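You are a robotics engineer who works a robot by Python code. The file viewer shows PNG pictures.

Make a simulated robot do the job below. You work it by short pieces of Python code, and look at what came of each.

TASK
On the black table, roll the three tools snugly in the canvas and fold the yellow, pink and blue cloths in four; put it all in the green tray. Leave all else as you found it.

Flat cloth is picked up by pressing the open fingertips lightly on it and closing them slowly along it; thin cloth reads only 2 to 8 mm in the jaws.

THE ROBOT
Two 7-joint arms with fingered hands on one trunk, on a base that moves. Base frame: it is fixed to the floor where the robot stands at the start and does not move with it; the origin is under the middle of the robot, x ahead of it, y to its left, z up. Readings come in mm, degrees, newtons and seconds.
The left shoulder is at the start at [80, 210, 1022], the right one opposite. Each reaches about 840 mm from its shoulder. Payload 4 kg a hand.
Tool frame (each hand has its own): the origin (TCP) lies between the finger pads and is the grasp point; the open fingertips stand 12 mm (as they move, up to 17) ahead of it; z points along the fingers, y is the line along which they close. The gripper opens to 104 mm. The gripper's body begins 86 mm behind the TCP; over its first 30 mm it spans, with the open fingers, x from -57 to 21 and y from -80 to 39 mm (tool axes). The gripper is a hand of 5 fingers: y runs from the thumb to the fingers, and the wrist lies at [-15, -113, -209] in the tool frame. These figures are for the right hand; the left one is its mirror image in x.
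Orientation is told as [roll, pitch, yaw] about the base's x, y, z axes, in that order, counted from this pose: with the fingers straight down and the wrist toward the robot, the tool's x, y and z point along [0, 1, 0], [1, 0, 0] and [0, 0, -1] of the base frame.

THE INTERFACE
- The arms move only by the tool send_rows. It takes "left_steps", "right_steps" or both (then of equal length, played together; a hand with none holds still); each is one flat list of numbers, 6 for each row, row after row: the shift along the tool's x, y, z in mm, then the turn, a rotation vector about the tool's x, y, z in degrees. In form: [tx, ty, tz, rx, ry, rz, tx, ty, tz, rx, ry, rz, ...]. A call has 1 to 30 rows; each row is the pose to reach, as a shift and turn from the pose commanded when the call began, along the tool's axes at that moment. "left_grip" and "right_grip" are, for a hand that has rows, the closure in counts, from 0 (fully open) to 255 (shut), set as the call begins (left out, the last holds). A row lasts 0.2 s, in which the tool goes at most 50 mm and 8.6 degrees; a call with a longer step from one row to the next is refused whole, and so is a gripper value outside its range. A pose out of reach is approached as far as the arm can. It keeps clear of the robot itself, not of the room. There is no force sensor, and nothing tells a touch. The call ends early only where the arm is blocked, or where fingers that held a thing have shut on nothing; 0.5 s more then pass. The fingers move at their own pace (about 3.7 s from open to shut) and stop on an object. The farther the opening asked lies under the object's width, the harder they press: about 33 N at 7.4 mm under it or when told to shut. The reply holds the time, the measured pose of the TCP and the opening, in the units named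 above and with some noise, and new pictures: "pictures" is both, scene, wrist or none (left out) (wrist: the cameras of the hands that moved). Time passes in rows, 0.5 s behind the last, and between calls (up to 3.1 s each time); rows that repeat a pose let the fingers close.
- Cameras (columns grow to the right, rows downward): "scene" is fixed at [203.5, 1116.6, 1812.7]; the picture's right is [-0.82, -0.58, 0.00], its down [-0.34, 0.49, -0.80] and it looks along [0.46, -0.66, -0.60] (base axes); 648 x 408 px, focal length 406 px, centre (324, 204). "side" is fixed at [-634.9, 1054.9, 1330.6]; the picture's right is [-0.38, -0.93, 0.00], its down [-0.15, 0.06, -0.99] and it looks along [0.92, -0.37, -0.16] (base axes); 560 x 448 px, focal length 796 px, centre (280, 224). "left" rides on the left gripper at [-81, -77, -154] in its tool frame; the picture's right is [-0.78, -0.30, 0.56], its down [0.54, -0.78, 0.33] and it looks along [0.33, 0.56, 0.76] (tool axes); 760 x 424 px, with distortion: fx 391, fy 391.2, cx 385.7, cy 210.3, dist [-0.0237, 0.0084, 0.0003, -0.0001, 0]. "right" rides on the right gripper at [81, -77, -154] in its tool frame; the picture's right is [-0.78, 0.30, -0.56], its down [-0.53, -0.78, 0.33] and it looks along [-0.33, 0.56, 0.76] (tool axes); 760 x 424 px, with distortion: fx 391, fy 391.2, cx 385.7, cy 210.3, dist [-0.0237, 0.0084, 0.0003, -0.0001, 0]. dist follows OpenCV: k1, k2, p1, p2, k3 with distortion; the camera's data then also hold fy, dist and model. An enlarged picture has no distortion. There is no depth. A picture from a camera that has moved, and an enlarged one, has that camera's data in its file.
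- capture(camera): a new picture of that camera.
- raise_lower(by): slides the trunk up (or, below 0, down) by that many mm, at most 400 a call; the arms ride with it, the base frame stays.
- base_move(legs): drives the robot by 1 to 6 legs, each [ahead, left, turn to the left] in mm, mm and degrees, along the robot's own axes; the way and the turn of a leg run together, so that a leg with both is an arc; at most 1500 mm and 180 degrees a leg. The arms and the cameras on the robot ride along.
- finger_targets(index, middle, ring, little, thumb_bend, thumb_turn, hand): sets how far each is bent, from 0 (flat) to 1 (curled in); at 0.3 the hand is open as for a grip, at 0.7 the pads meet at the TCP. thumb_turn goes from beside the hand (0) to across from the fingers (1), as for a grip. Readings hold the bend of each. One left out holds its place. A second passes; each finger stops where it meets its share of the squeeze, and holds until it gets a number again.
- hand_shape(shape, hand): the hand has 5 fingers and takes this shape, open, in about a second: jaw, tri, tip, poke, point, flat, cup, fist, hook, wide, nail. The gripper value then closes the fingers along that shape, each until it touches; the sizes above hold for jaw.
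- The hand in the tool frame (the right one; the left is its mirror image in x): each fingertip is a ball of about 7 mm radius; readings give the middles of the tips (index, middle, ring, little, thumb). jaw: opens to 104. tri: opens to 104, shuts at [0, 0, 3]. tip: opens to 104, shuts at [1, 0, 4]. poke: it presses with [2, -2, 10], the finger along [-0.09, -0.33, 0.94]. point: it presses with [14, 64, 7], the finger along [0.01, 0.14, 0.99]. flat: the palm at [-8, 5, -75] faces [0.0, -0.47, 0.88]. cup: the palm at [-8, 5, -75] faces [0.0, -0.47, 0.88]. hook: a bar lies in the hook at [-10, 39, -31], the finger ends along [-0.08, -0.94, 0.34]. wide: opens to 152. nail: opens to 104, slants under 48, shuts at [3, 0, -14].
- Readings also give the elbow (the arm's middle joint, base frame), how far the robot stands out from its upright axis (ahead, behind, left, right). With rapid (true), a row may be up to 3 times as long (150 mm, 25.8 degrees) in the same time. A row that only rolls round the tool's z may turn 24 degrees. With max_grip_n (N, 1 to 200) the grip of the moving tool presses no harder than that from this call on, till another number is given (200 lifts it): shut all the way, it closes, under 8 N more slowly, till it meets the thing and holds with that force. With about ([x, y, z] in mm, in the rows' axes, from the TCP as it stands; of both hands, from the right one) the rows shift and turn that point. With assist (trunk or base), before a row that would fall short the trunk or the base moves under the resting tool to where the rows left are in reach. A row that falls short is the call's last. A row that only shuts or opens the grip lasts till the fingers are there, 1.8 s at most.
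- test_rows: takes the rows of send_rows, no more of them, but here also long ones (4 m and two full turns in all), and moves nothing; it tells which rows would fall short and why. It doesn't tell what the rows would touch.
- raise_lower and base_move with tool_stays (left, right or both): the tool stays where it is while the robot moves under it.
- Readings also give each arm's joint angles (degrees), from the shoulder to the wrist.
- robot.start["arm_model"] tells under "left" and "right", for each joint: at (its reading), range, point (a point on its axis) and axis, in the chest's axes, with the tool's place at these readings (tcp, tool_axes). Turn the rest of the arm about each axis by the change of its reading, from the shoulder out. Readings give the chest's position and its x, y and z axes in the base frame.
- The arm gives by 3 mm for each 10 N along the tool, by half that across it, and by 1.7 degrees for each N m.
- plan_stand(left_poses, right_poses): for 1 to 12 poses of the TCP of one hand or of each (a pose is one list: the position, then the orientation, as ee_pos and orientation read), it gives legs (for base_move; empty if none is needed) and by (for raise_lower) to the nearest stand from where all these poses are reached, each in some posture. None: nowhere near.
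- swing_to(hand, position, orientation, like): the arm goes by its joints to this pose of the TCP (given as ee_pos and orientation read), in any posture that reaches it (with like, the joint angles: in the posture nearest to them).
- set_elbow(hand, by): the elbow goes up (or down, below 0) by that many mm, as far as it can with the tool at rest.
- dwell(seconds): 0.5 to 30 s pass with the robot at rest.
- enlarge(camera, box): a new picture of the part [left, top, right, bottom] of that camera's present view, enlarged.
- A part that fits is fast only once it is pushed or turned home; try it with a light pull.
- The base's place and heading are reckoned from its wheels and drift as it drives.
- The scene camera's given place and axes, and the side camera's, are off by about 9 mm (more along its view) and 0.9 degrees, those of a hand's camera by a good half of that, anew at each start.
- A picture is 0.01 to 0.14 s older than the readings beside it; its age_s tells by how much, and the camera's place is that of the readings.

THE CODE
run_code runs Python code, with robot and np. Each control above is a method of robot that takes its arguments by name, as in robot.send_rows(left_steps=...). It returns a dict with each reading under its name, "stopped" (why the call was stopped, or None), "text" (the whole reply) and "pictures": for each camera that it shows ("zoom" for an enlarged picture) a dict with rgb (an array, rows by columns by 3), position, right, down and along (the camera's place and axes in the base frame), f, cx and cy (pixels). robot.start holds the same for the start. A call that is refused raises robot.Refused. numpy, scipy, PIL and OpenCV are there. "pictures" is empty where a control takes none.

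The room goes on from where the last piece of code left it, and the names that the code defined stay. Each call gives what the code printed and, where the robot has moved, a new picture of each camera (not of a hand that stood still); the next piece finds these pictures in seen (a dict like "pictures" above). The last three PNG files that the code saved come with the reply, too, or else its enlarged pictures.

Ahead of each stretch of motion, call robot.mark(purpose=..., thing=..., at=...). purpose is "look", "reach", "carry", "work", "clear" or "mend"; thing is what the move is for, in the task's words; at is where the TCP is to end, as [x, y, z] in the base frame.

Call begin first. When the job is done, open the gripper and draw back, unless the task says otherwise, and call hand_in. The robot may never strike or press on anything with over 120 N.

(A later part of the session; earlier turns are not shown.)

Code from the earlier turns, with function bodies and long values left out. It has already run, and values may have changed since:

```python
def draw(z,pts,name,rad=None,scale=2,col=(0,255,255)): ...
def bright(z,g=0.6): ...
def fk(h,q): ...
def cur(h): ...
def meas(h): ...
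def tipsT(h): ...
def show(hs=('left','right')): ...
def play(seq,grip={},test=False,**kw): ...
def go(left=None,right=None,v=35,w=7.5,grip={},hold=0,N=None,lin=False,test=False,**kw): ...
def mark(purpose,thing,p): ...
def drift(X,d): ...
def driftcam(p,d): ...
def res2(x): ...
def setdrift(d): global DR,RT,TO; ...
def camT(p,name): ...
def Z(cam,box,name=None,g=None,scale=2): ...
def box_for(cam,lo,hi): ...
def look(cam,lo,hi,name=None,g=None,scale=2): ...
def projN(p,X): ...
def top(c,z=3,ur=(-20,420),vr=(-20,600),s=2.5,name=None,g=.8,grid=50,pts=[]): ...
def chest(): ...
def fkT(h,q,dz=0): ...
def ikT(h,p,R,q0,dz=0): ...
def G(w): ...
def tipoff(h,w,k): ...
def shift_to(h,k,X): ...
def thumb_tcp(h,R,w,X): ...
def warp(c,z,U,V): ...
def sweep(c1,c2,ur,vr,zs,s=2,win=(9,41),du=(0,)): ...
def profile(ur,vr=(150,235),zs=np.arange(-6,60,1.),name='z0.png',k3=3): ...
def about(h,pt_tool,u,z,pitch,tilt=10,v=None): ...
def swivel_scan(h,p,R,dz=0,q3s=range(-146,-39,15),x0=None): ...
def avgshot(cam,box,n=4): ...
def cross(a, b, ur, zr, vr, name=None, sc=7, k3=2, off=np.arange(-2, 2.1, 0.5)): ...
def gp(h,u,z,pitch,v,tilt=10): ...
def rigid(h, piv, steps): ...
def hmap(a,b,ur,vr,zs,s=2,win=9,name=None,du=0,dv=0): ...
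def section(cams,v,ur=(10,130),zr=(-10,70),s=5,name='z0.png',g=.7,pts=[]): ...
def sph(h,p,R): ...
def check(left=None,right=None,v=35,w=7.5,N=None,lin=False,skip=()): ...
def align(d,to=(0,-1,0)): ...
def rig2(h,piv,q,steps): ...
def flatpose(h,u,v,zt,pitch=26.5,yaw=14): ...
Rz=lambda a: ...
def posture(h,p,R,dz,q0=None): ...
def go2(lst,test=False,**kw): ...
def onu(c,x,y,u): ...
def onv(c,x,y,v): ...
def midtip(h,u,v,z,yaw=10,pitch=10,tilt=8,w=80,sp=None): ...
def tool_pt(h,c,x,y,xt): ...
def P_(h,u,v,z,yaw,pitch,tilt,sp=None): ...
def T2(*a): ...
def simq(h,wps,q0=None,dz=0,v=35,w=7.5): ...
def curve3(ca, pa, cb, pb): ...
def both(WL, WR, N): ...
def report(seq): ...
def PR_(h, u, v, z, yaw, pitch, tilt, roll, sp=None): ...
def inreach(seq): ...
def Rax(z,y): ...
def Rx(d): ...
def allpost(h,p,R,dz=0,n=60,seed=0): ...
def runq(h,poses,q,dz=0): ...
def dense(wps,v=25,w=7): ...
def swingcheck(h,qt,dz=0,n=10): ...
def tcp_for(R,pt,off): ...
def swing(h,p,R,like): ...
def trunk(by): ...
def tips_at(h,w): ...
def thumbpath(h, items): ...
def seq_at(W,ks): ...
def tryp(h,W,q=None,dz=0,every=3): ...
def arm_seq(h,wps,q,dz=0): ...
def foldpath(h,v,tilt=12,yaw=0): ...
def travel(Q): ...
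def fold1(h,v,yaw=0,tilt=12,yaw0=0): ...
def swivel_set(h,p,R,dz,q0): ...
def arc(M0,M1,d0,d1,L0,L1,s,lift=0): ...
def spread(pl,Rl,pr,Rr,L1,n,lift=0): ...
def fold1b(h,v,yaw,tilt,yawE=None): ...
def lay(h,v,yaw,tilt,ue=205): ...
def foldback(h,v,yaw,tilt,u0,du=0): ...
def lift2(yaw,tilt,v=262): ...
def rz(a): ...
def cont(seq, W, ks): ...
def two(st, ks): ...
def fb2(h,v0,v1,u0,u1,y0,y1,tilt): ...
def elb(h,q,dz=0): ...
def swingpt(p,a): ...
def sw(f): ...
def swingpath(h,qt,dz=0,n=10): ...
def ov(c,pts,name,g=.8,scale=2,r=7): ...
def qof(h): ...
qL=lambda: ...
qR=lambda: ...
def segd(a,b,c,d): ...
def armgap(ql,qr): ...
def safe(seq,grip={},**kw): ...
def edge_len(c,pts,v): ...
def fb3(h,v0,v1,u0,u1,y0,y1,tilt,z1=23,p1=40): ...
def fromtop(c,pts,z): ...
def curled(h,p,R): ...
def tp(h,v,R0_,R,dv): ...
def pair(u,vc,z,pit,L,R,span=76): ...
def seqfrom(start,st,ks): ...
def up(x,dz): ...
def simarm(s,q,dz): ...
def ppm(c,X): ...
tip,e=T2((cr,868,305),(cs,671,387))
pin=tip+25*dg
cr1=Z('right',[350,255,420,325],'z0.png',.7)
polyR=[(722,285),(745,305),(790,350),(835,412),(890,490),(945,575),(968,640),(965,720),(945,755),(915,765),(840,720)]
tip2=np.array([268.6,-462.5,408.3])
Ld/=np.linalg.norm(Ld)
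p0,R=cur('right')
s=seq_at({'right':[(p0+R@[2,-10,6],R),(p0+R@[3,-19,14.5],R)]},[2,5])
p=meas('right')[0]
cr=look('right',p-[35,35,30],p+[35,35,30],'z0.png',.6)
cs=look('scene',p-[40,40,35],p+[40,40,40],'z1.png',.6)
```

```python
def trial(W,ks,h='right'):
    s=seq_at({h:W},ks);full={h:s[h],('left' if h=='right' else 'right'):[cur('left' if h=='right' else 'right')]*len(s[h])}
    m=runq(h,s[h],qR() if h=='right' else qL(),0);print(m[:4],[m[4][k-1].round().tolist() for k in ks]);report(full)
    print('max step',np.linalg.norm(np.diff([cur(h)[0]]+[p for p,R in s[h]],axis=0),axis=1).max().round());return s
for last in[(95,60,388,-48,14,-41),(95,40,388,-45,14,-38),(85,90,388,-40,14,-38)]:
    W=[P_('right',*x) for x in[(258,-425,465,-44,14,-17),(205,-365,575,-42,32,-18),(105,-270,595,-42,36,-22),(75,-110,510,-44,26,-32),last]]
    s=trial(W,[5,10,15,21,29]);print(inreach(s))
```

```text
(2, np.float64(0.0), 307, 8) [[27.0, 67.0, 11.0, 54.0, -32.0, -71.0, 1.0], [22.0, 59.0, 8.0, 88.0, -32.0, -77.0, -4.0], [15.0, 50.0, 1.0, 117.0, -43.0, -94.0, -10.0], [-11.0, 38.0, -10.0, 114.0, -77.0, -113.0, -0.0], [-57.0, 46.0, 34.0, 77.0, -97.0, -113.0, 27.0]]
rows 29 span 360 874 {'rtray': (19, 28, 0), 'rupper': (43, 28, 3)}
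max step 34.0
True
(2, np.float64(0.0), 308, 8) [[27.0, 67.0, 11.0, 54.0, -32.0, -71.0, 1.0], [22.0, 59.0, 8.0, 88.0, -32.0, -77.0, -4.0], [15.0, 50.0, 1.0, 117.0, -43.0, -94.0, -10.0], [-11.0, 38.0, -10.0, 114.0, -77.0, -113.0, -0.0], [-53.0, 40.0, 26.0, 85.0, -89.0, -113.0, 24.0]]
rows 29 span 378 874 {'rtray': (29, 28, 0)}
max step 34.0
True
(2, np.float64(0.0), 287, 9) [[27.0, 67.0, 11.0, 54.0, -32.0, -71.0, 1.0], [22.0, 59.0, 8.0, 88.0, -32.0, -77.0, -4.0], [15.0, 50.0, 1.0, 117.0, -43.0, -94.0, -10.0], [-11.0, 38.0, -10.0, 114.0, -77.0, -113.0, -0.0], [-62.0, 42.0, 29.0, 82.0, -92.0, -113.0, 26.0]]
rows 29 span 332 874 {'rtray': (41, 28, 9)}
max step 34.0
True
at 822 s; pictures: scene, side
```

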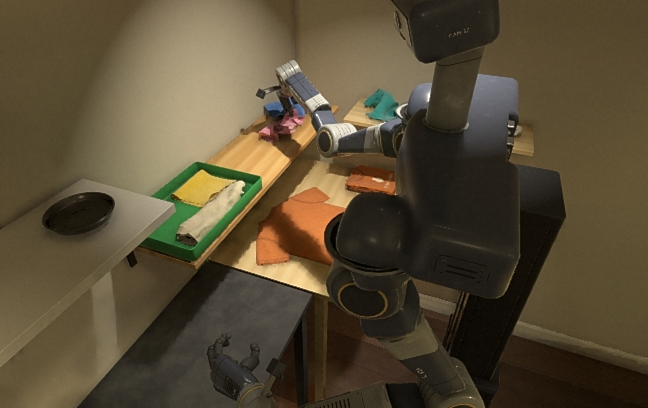

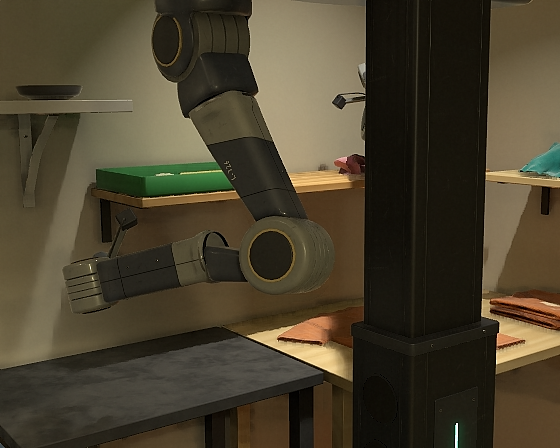

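```python
for last in[(85,40,388,-45,24,-36),(85,40,388,-35,22,-36),(85,10,388,-45,22,-36),(80,70,388,-35,26,-36),(80,70,388,-25,22,-36),(80,40,388,-40,28,-38),(80,40,388,-40,20,-28)]:
    W=[P_('right',*x) for x in[(258,-425,465,-44,14,-17),(205,-365,575,-42,32,-17),(105,-270,595,-38,42,-18),(75,-120,510,-36,36,-26),last]]
    print(last);s=trial(W,[5,10,15,21,29])
```

```text
(85, 40, 388, -45, 24, -36)
(2, np.float64(0.0), 289, 10) [[27.0, 67.0, 11.0, 54.0, -32.0, -71.0, 1.0], [23.0, 59.0, 8.0, 89.0, -31.0, -77.0, -4.0], [17.0, 45.0, 5.0, 123.0, -33.0, -87.0, -10.0], [-4.0, 27.0, -16.0, 128.0, -68.0, -102.0, 6.0], [-54.0, 34.0, 21.0, 88.0, -92.0, -113.0, 31.0]]
rows 29 span 376 874 {'rtray': (29, 28, 0)}
max step 33.0
(85, 40, 388, -35, 22, -36)
(2, np.float64(0.0), 293, 8) [[27.0, 67.0, 11.0, 54.0, -32.0, -71.0, 1.0], [23.0, 59.0, 8.0, 89.0, -31.0, -77.0, -4.0], [17.0, 45.0, 5.0, 123.0, -33.0, -87.0, -10.0], [-4.0, 27.0, -16.0, 128.0, -68.0, -102.0, 6.0], [-47.0, 28.0, 7.0, 96.0, -82.0, -113.0, 25.0]]
rows 29 span 376 874 {}
max step 33.0
(85, 10, 388, -45, 22, -36)
(2, np.float64(0.0), 298, 8) [[27.0, 67.0, 11.0, 54.0, -32.0, -71.0, 1.0], [23.0, 59.0, 8.0, 89.0, -31.0, -77.0, -4.0], [17.0, 45.0, 5.0, 123.0, -33.0, -87.0, -10.0], [-4.0, 27.0, -16.0, 128.0, -68.0, -102.0, 6.0], [-47.0, 31.0, 16.0, 93.0, -87.0, -113.0, 27.0]]
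rows 29 span 403 874 {'rtray': (31, 28, 0)}
max step 33.0
(80, 70, 388, -35, 26, -36)
(2, np.float64(0.0), 280, 10) [[27.0, 67.0, 11.0, 54.0, -32.0, -71.0, 1.0], [23.0, 59.0, 8.0, 89.0, -31.0, -77.0, -4.0], [17.0, 45.0, 5.0, 123.0, -33.0, -87.0, -10.0], [-4.0, 27.0, -16.0, 128.0, -68.0, -102.0, 6.0], [-55.0, 29.0, 12.0, 92.0, -88.0, -113.0, 30.0]]
rows 29 span 348 874 {}
max step 32.0
(80, 70, 388, -25, 22, -36)
(2, np.float64(0.0), 291, 8) [[27.0, 67.0, 11.0, 54.0, -32.0, -71.0, 1.0], [23.0, 59.0, 8.0, 89.0, -31.0, -77.0, -4.0], [17.0, 45.0, 5.0, 123.0, -33.0, -87.0, -10.0], [-4.0, 27.0, -16.0, 128.0, -68.0, -102.0, 6.0], [-45.0, 25.0, -2.0, 100.0, -78.0, -113.0, 24.0]]
rows 29 span 348 874 {}
max step 32.0
(80, 40, 388, -40, 28, -38)
(2, np.float64(0.0), 283, 9) [[27.0, 67.0, 11.0, 54.0, -32.0, -71.0, 1.0], [23.0, 59.0, 8.0, 89.0, -31.0, -77.0, -4.0], [17.0, 45.0, 5.0, 123.0, -33.0, -87.0, -10.0], [-4.0, 27.0, -16.0, 128.0, -68.0, -102.0, 6.0], [-52.0, 29.0, 13.0, 90.0, -91.0, -113.0, 31.0]]
rows 29 span 375 874 {'rtray': (37, 28, 0)}
max step 33.0
(80, 40, 388, -40, 20, -28)
(2, np.float64(0.0), 287, 9) [[27.0, 67.0, 11.0, 54.0, -32.0, -71.0, 1.0], [23.0, 59.0, 8.0, 89.0, -31.0, -77.0, -4.0], [17.0, 45.0, 5.0, 123.0, -33.0, -87.0, -10.0], [-4.0, 27.0, -16.0, 128.0, -68.0, -102.0, 6.0], [-50.0, 29.0, 13.0, 100.0, -81.0, -113.0, 28.0]]
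rows 29 span 375 874 {}
max step 33.0
at 822 s; pictures: none, as the robot has not moved
```

```python
W=[P_('right',*x) for x in[(258,-425,465,-44,14,-17),(205,-365,575,-42,32,-17),(100,-270,595,-38,40,-18),(68,-110,515,-34,32,-25),(78,70,392,-32,17,-34)]]
s=trial(W,[5,10,15,21,30])
mark('carry','pink cloth to the black table',W[-1][0])
safe(s);show(['right'])
cs=look('scene',(0,0,0),(160,220,400),'z0.png',.7)
cd=look('side',(0,0,0),(160,220,400),'z1.png',.7)
cl=look('left',(0,0,20),(160,220,400),'z2.png',.8)
```

```text
(2, np.float64(0.0), 283, 8) [[27.0, 67.0, 11.0, 54.0, -32.0, -71.0, 1.0], [23.0, 59.0, 8.0, 89.0, -31.0, -77.0, -4.0], [17.0, 46.0, 5.0, 123.0, -32.0, -90.0, -11.0], [-4.0, 31.0, -16.0, 130.0, -65.0, -108.0, 1.0], [-55.0, 32.0, 15.0, 97.0, -82.0, -113.0, 22.0]]
rows 30 span 350 874 {}
max step 34.0
right t 829.3 pos [ 79.   67.5 391.6] err [ 1.  -2.5 -0.4] rot err [ 0.1 -0.1 -0.1] open 0.0 elbow [-202.  125.  339.] q [ -62.   32.   24.   98.  -85. -109.   21.]
at 830 s; pictures: scene, right, side, z0.png, z1.png, z2.png
```

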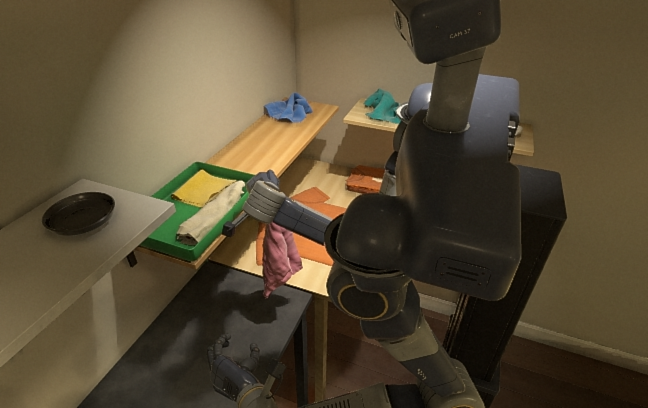

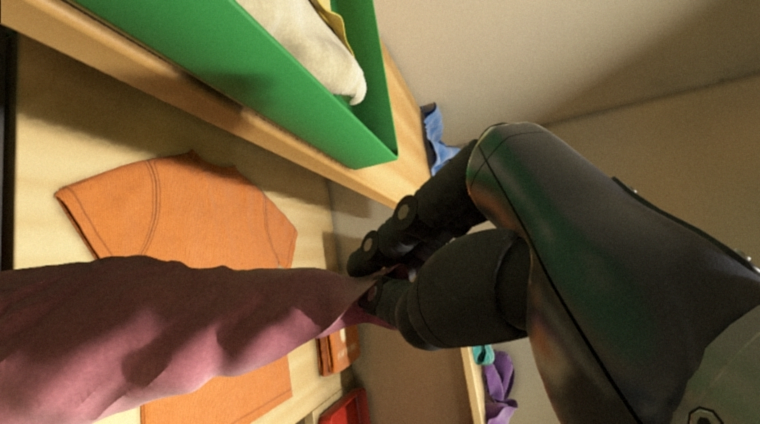

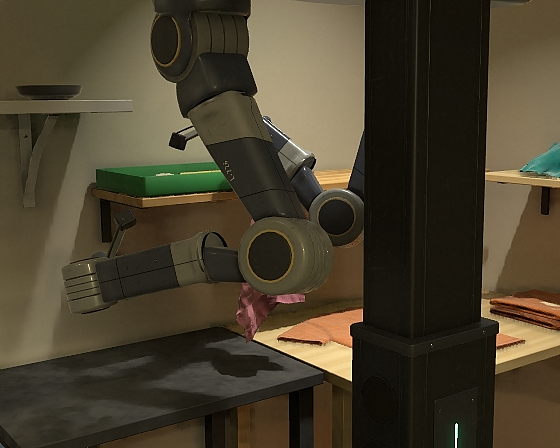

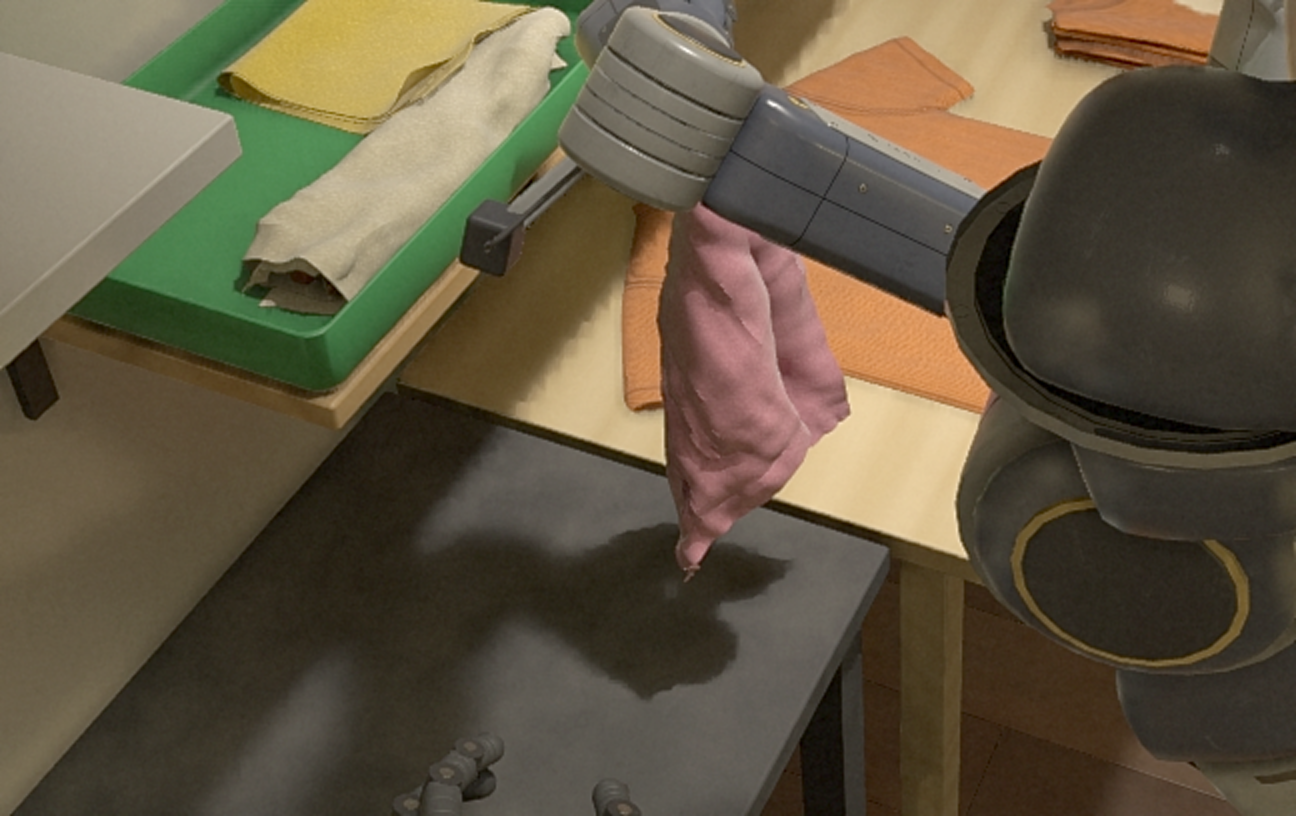

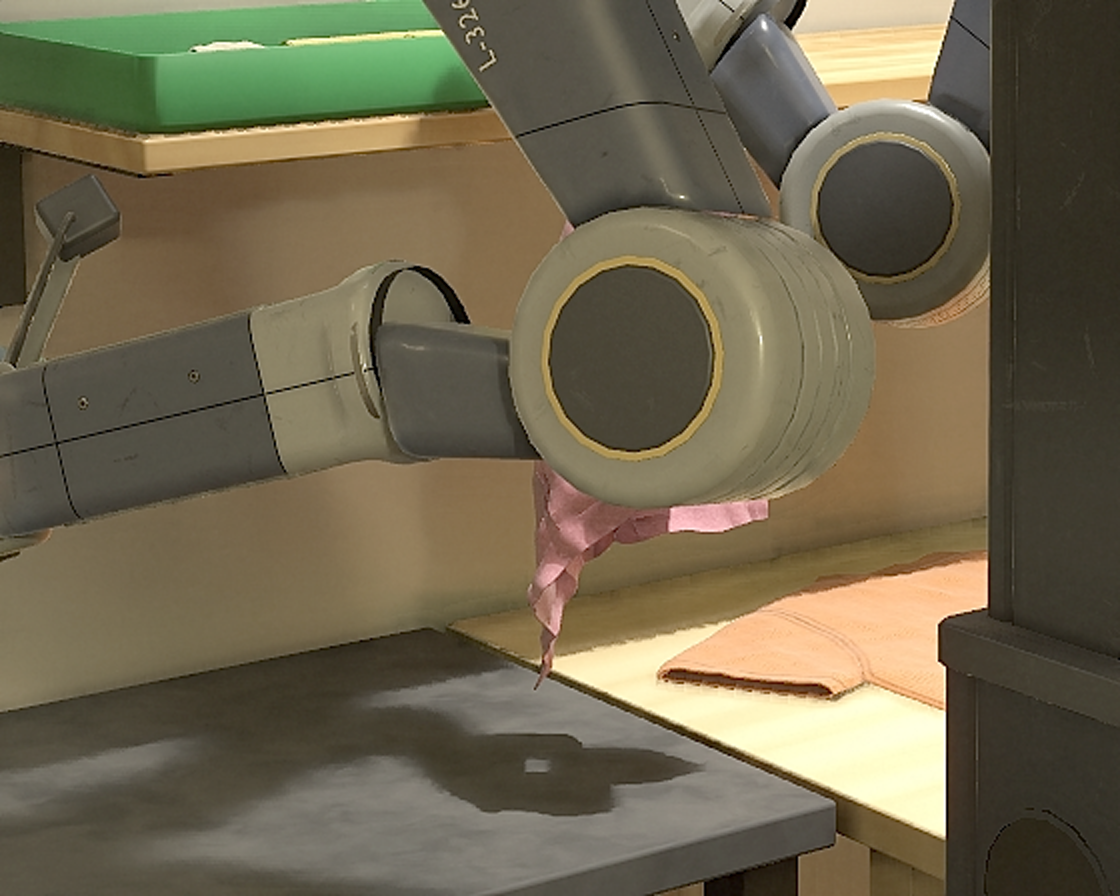

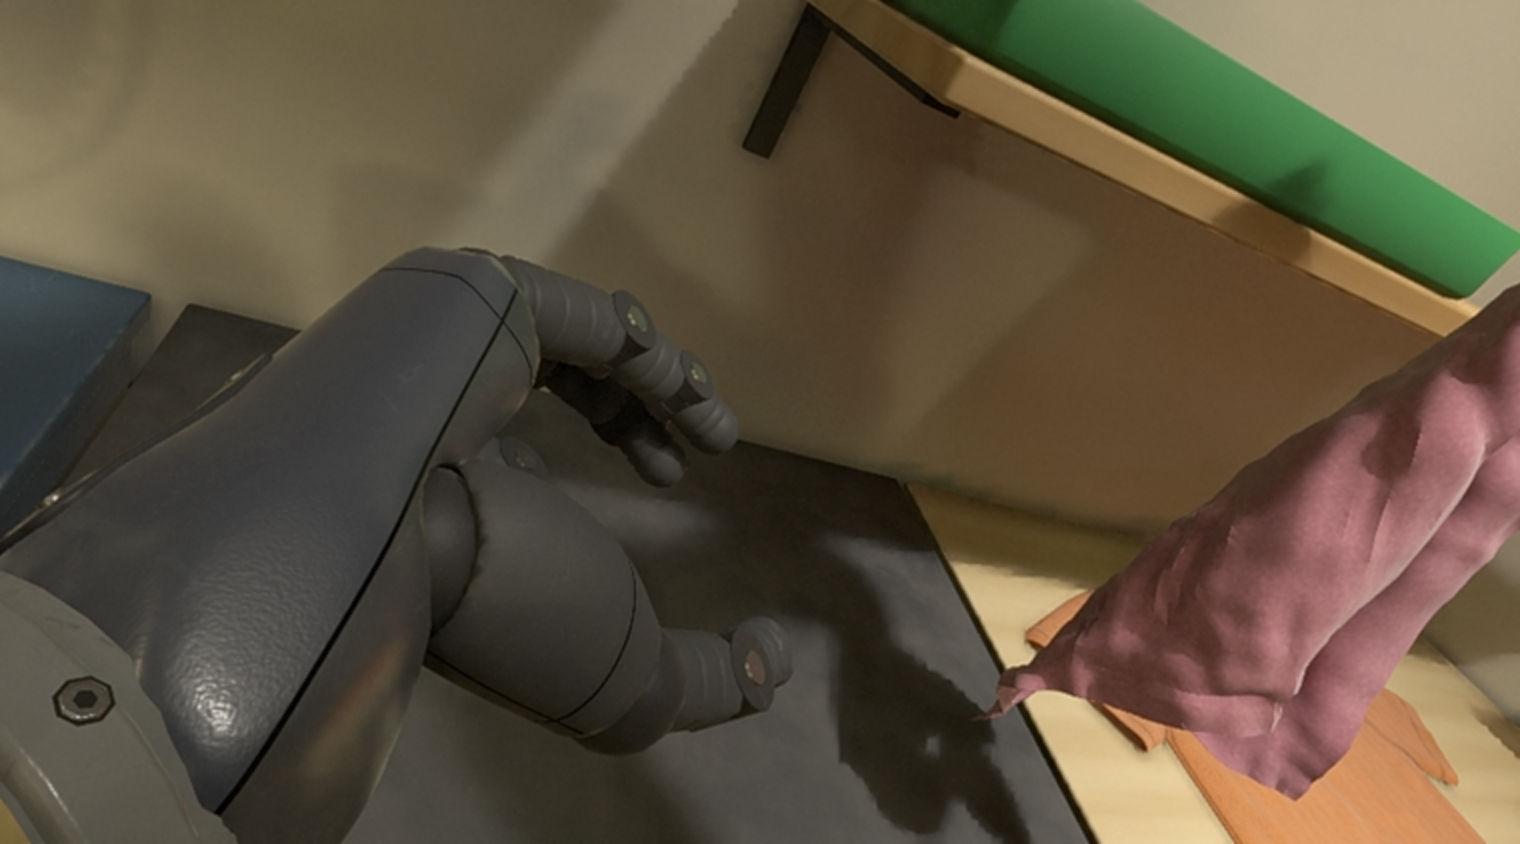

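```python
c1,e=T2((cl,1275,733),(cs,812,440));print(c1,e)
print('outer',T2((cl,1297,798),(cs,848,412)),T2((cs,848,412),(cd,768,516)))
print('tail',T2((cl,977,718),(cs,686,582),(cd,535,689)))
cs1=look('scene',c1-[50,50,60],c1+[60,50,90],'z0.png',.7)
cl1=look('left',c1-[50,50,60],c1+[60,50,90],'z1.png',.7)
cd1=look('side',c1-[50,60,60],c1+[60,50,60],'z2.png',.8)
print(cl1['position'])
```

```text
[ 16.8  85.8 180.6] [4.8, 4.8]
outer (array([ 21.2,  15.8, 135.6]), [1.2, 1.2]) (array([ 13.3,  31.6, 152.4]), [0.7, 0.7])
tail (array([ 91. , 121.6,  62.4]), [8.0, 6.3, 3.0])
[-122.3  456.6  356.2]
at 834 s; pictures: z0.png, z1.png, z2.png
```

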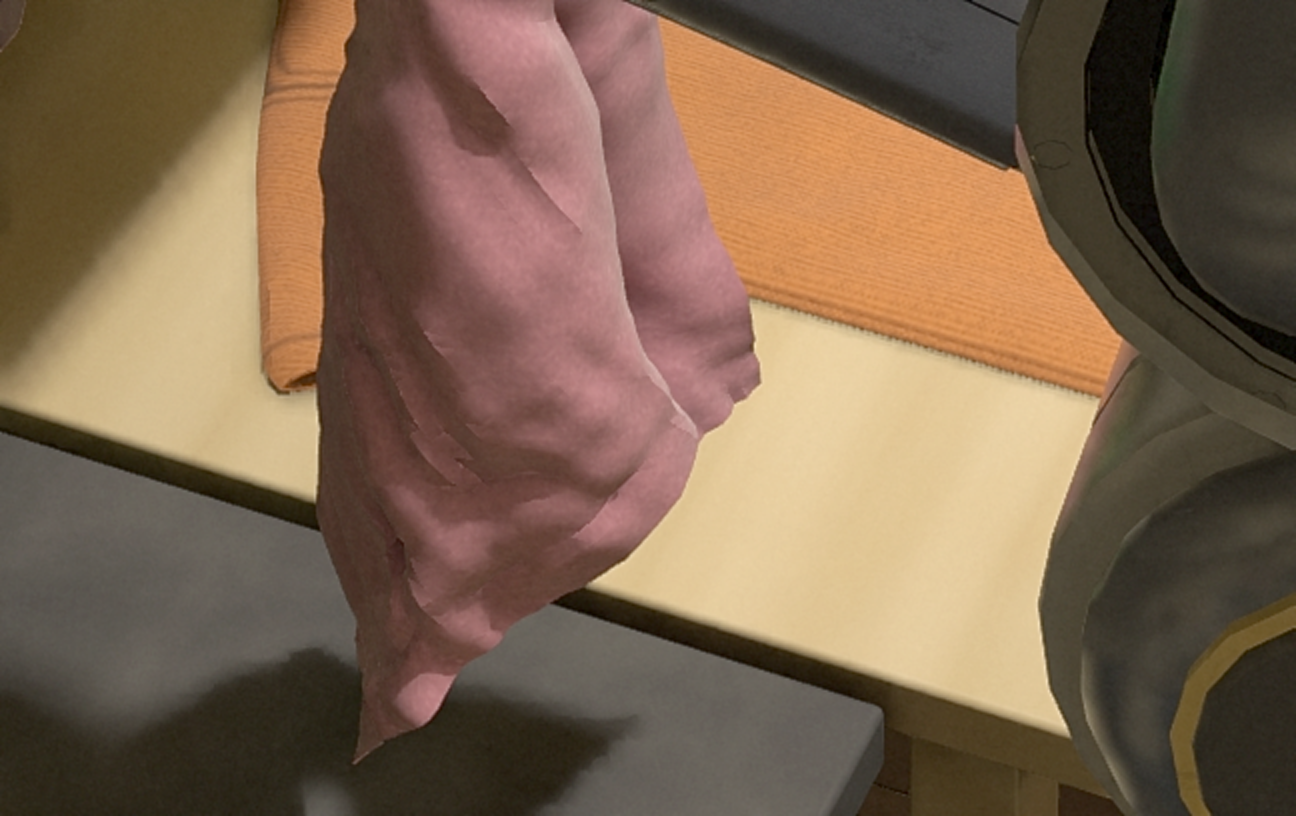

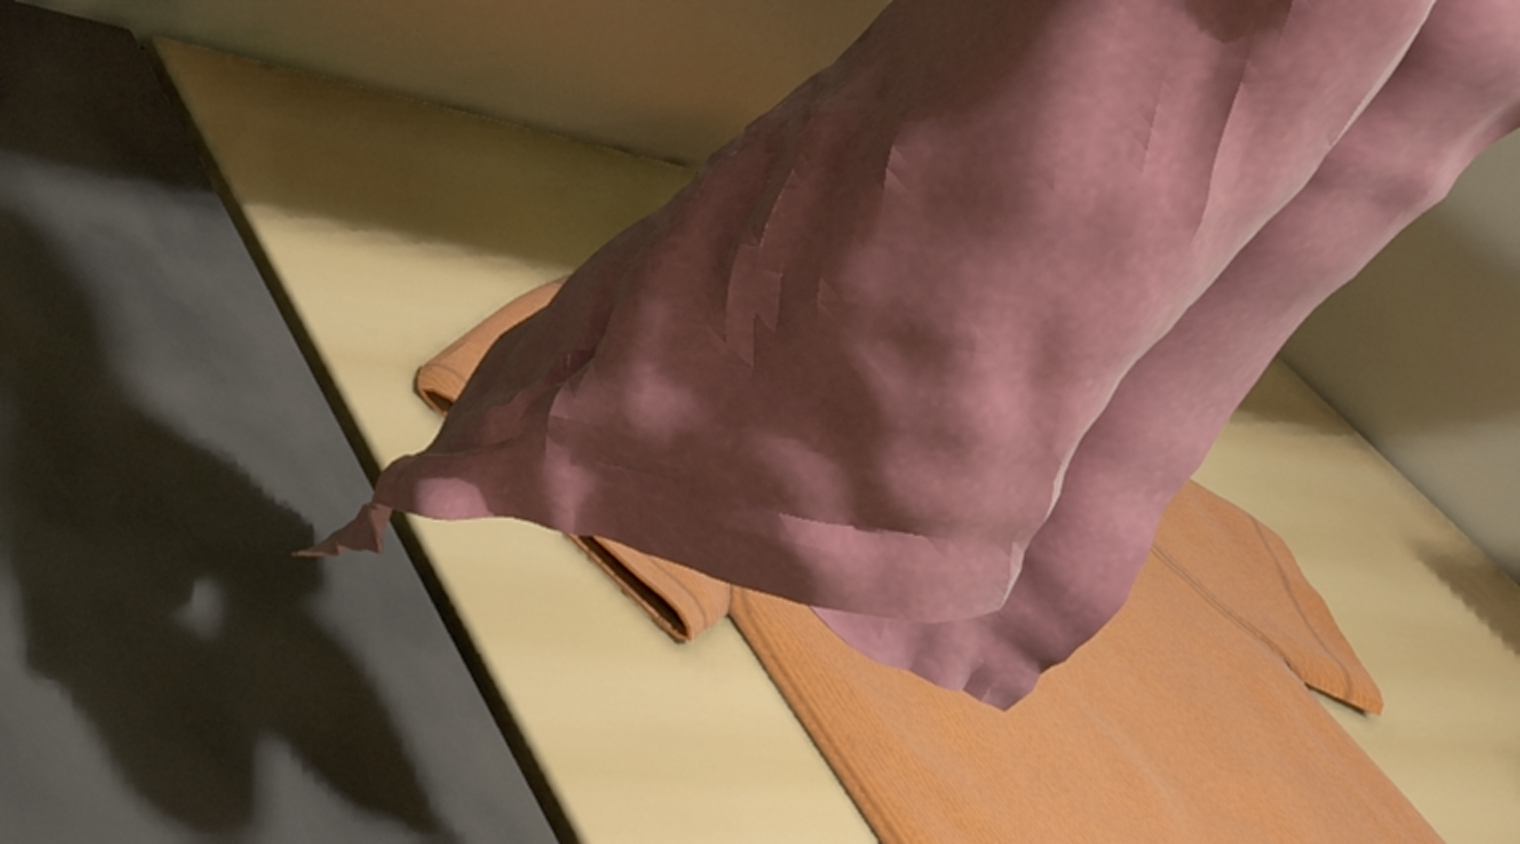

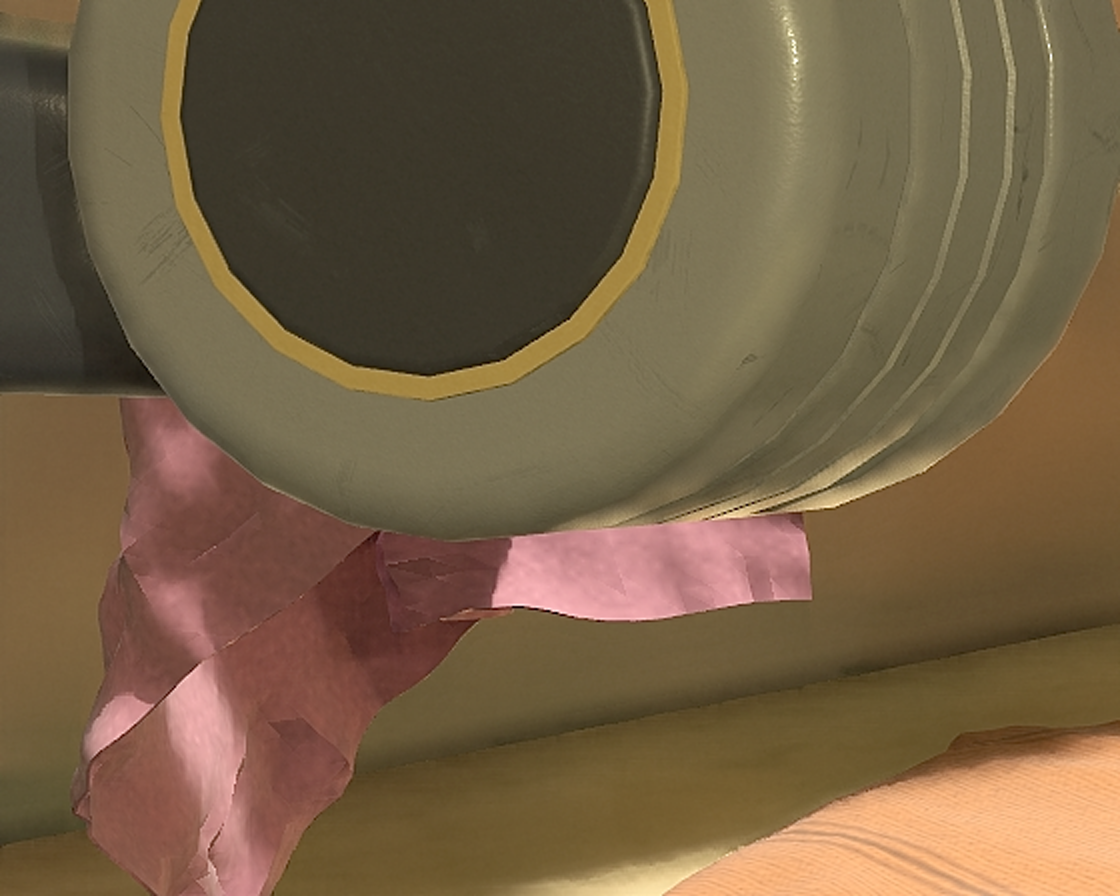

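```python
c1,e=T2((cl1,1000,608),(cs1,697,438));print(c1,e)
print('outer',T2((cl1,1005,711),(cs1,761,380)),T2((cs1,761,380),(cd1,811,599)),T2((cl1,1005,711),(cd1,811,599)))
print('tail',T2((cl1,292,553),(cs1,355,764)))
U=curve3(cl1,[(1000,608),(1025,545),(1060,480),(1085,430),(1130,365),(1200,290),(1320,160),(1435,0)],cs1,[(705,450),(697,438),(650,365),(625,290),(605,150),(590,90),(555,15),(550,0)])
Lw=curve3(cl1,[(1000,608),(960,619),(920,622),(860,615),(810,605),(700,572),(570,533),(500,517),(400,512)],cs1,[(697,425),(697,438),(685,490),(630,555),(555,603),(500,640),(460,672),(435,720)])
for x in U: print('up',x)
for x in Lw: print('low',x)
print(curve3(cd1,[(378,537),(300,597),(200,663),(130,725),(88,765)],cs1,[(697,425),(697,438),(685,490),(630,555),(555,603),(500,640),(460,672),(435,720)]))
```

```text
[ 18.   80.3 180.6] [2.1, 2.1]
outer (array([ 28.3,  15.9, 136.8]), [0.6, 0.6]) (array([ 26. ,  21.7, 141.4]), [1.4, 1.4]) (array([ 26.4,  23.1, 140.6]), [0.2, 0.2])
tail (array([101.2, 122. ,  64.3]), [1.3, 1.3])
up [23.5, 71.5, 176.6, 0.1]
up [28.5, 73.5, 189.4, 0.1]
up [33.7, 73.2, 202.8, 0.0]
up [39.6, 68.5, 211.0, 0.1]
up [50.1, 52.7, 220.4, 0.1]
up [55.8, 45.7, 238.0, 0.0]
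up [54.8, 57.8, 272.9, 0.1]
up [54.4, 74.0, 307.7, 1.1]
low [4.1, 122.8, 200.5, 0.0]
low [8.4, 117.4, 191.0, 0.0]
low [12.2, 115.8, 183.9, 0.1]
low [16.5, 121.2, 178.2, 0.1]
low [22.1, 123.0, 172.2, 0.1]
low [34.6, 130.5, 161.5, 0.1]
low [48.7, 144.4, 150.4, 0.0]
low [47.6, 165.9, 153.2, 0.3]
low [67.9, 145.0, 119.8, 6.8]
[[23.9, 116.8, 166.5, 0.0], [37.2, 123.8, 154.4, 0.0], [51.8, 134.7, 141.5, 0.0], [57.7, 145.3, 131.0, 0.0], [60.4, 148.8, 125.5, 3.1]]
at 834 s; pictures: none, as the robot has not moved
```

```python
for last in[(80,60,392,-45,8,-46),(80,60,392,-40,12,-46),(80,60,392,-30,5,-46),(80,60,392,-20,0,-46),(80,60,392,-45,0,-48)]:
    print(last);s=trial([P_('right',*last)],[6]);print(inreach(s),elb('right',runq('right',s['right'],qR(),0)[4][-1]).round())
cd=look('side',(0,0,100),(120,160,400),'z1.png',.7)
cr=Z('right',[0,200,420,424],'z0.png',.6)
```

```text
(80, 60, 392, -45, 8, -46)
(2, np.float64(0.0), 275, 3) [[-60.0, 47.0, 38.0, 78.0, -99.0, -113.0, 19.0]]
rows 6 span 351 359 {'rtray': (22, 5, 0)}
max step 2.0
True [-169.  180.  387.]
(80, 60, 392, -40, 12, -46)
(2, np.float64(0.0), 273, 3) [[-59.0, 42.0, 30.0, 82.0, -95.0, -113.0, 18.0]]
rows 6 span 351 359 {'rtray': (27, 5, 0)}
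max step 2.0
True [-176.  158.  366.]
(80, 60, 392, -30, 5, -46)
(3, np.float64(0.0), 272, 2) [[-57.0, 39.0, 26.0, 89.0, -87.0, -112.0, 7.0]]
rows 6 span 351 359 {'rtray': (38, 5, 9)}
max step 2.0
True [-178.  145.  357.]
(80, 60, 392, -20, 0, -46)
(5, np.float64(0.0), 270, 4) [[-59.0, 37.0, 26.0, 95.0, -81.0, -109.0, -3.0]]
rows 6 span 351 359 {'rtray': (36, 5, 9)}
max step 2.0
True [-186.  138.  351.]
(80, 60, 392, -45, 0, -48)
(2, np.float64(0.0), 277, 4) [[-59.0, 52.0, 43.0, 76.0, -99.0, -113.0, 13.0]]
rows 6 span 351 359 {'rtray': (25, 5, 0), 'rupper': (42, 5, 3)}
max step 2.0
True [-159.  194.  404.]
at 834 s; pictures: scene, side, z1.png, z0.png
```

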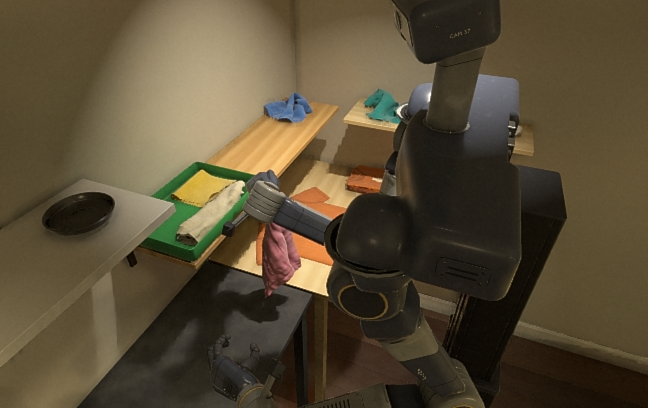

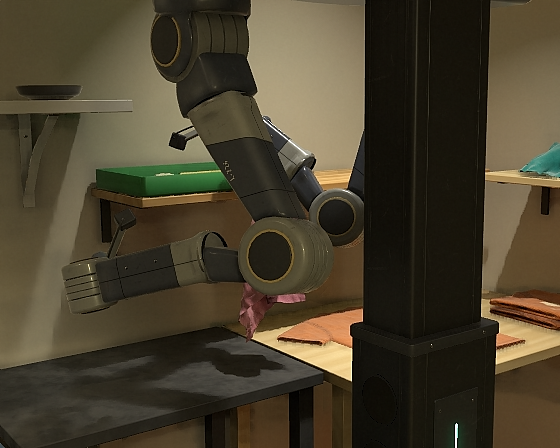

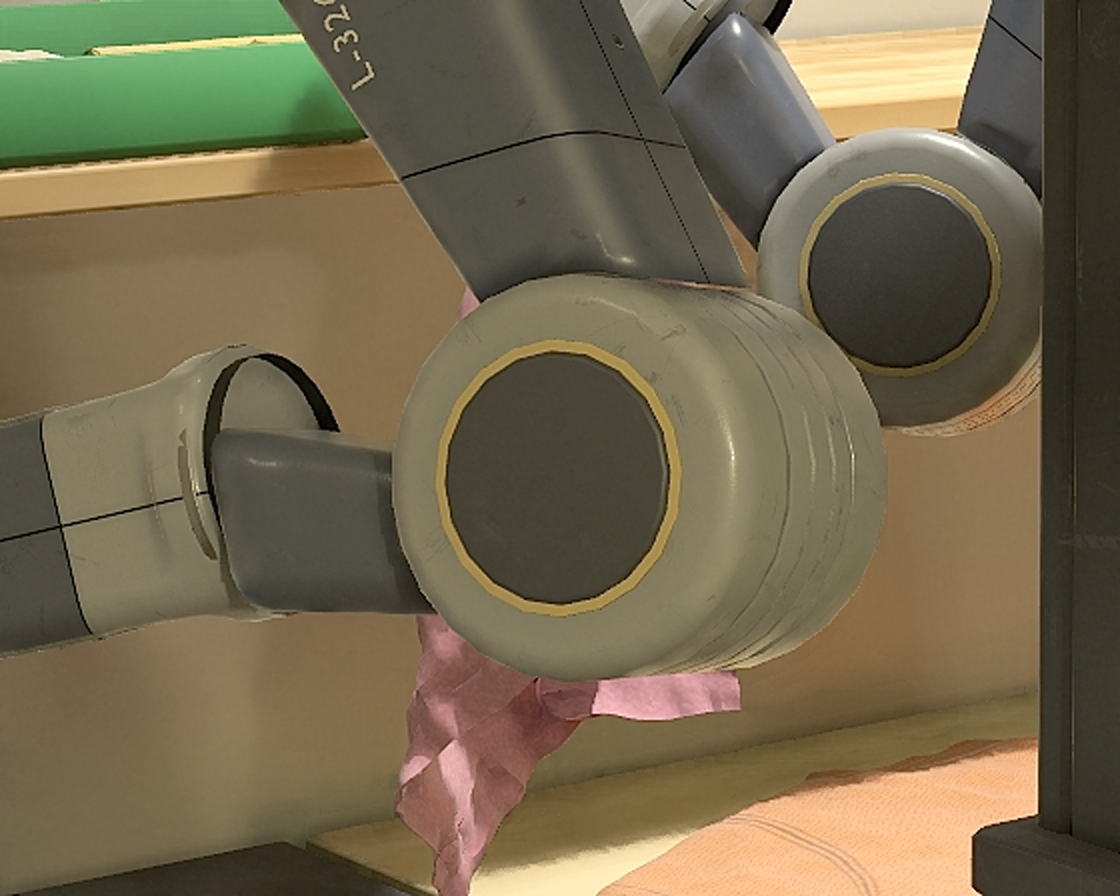

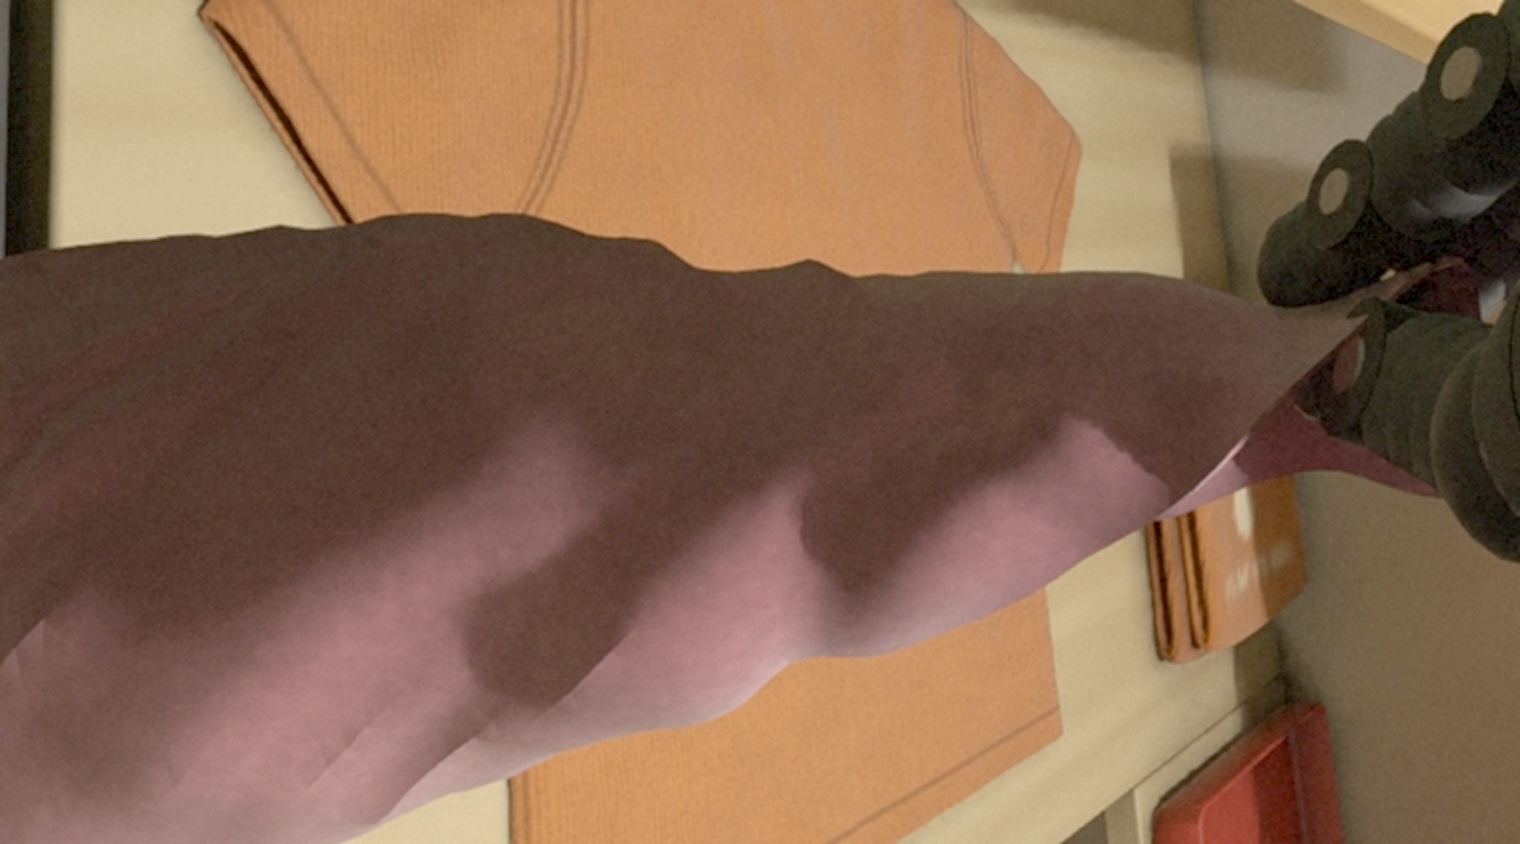

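```python
seq=seq_at({'left':[P_('left',22,290,205,-24,5,82)],'right':[P_('right',82,58,392,-38,4,-47)]},[8]);report(seq)
simarm(seq,{'left':qL(),'right':qR()},0)
mark('reach','pink cloth: second corner',(30,150,180))
safe(seq);show()
cs=look('scene',(0,0,50),(140,180,330),'z0.png',.7)
cd=look('side',(0,0,50),(140,180,400),'z1.png',.7)
cl=look('left',(0,0,60),(140,180,330),'z2.png',.8)
```

```text
rows 8 span 304 343 {'rtray': (34, 7, 0)}
   left (36, np.float64(0.0), 102, 3) [ 15. -29.  -1.  87. 116. -49. -49.] [-425.  368.  350.]
   right (2, np.float64(0.0), 273, 2) [ -57.   44.   32.   82.  -92. -113.   11.] [-167.  165.  375.]
left t 836.8 pos [ 22.5 290.  205.1] err [0.5 0.  0.1] rot err [0.1 0.4 0. ] open 42.8 elbow [-426.  372.  352.] q [ 14. -30.  -1.  88. 116. -48. -49.]
right t 836.8 pos [ 83.   55.9 391.4] err [ 1.  -2.1 -0.6] rot err [ 0.1 -0.1 -0. ] open 0.0 elbow [-184.  188.  389.] q [ -64.   47.   43.   83.  -98. -107.   11.]
at 837 s; pictures: scene, right, left, side, z0.png, z1.png, z2.png
```

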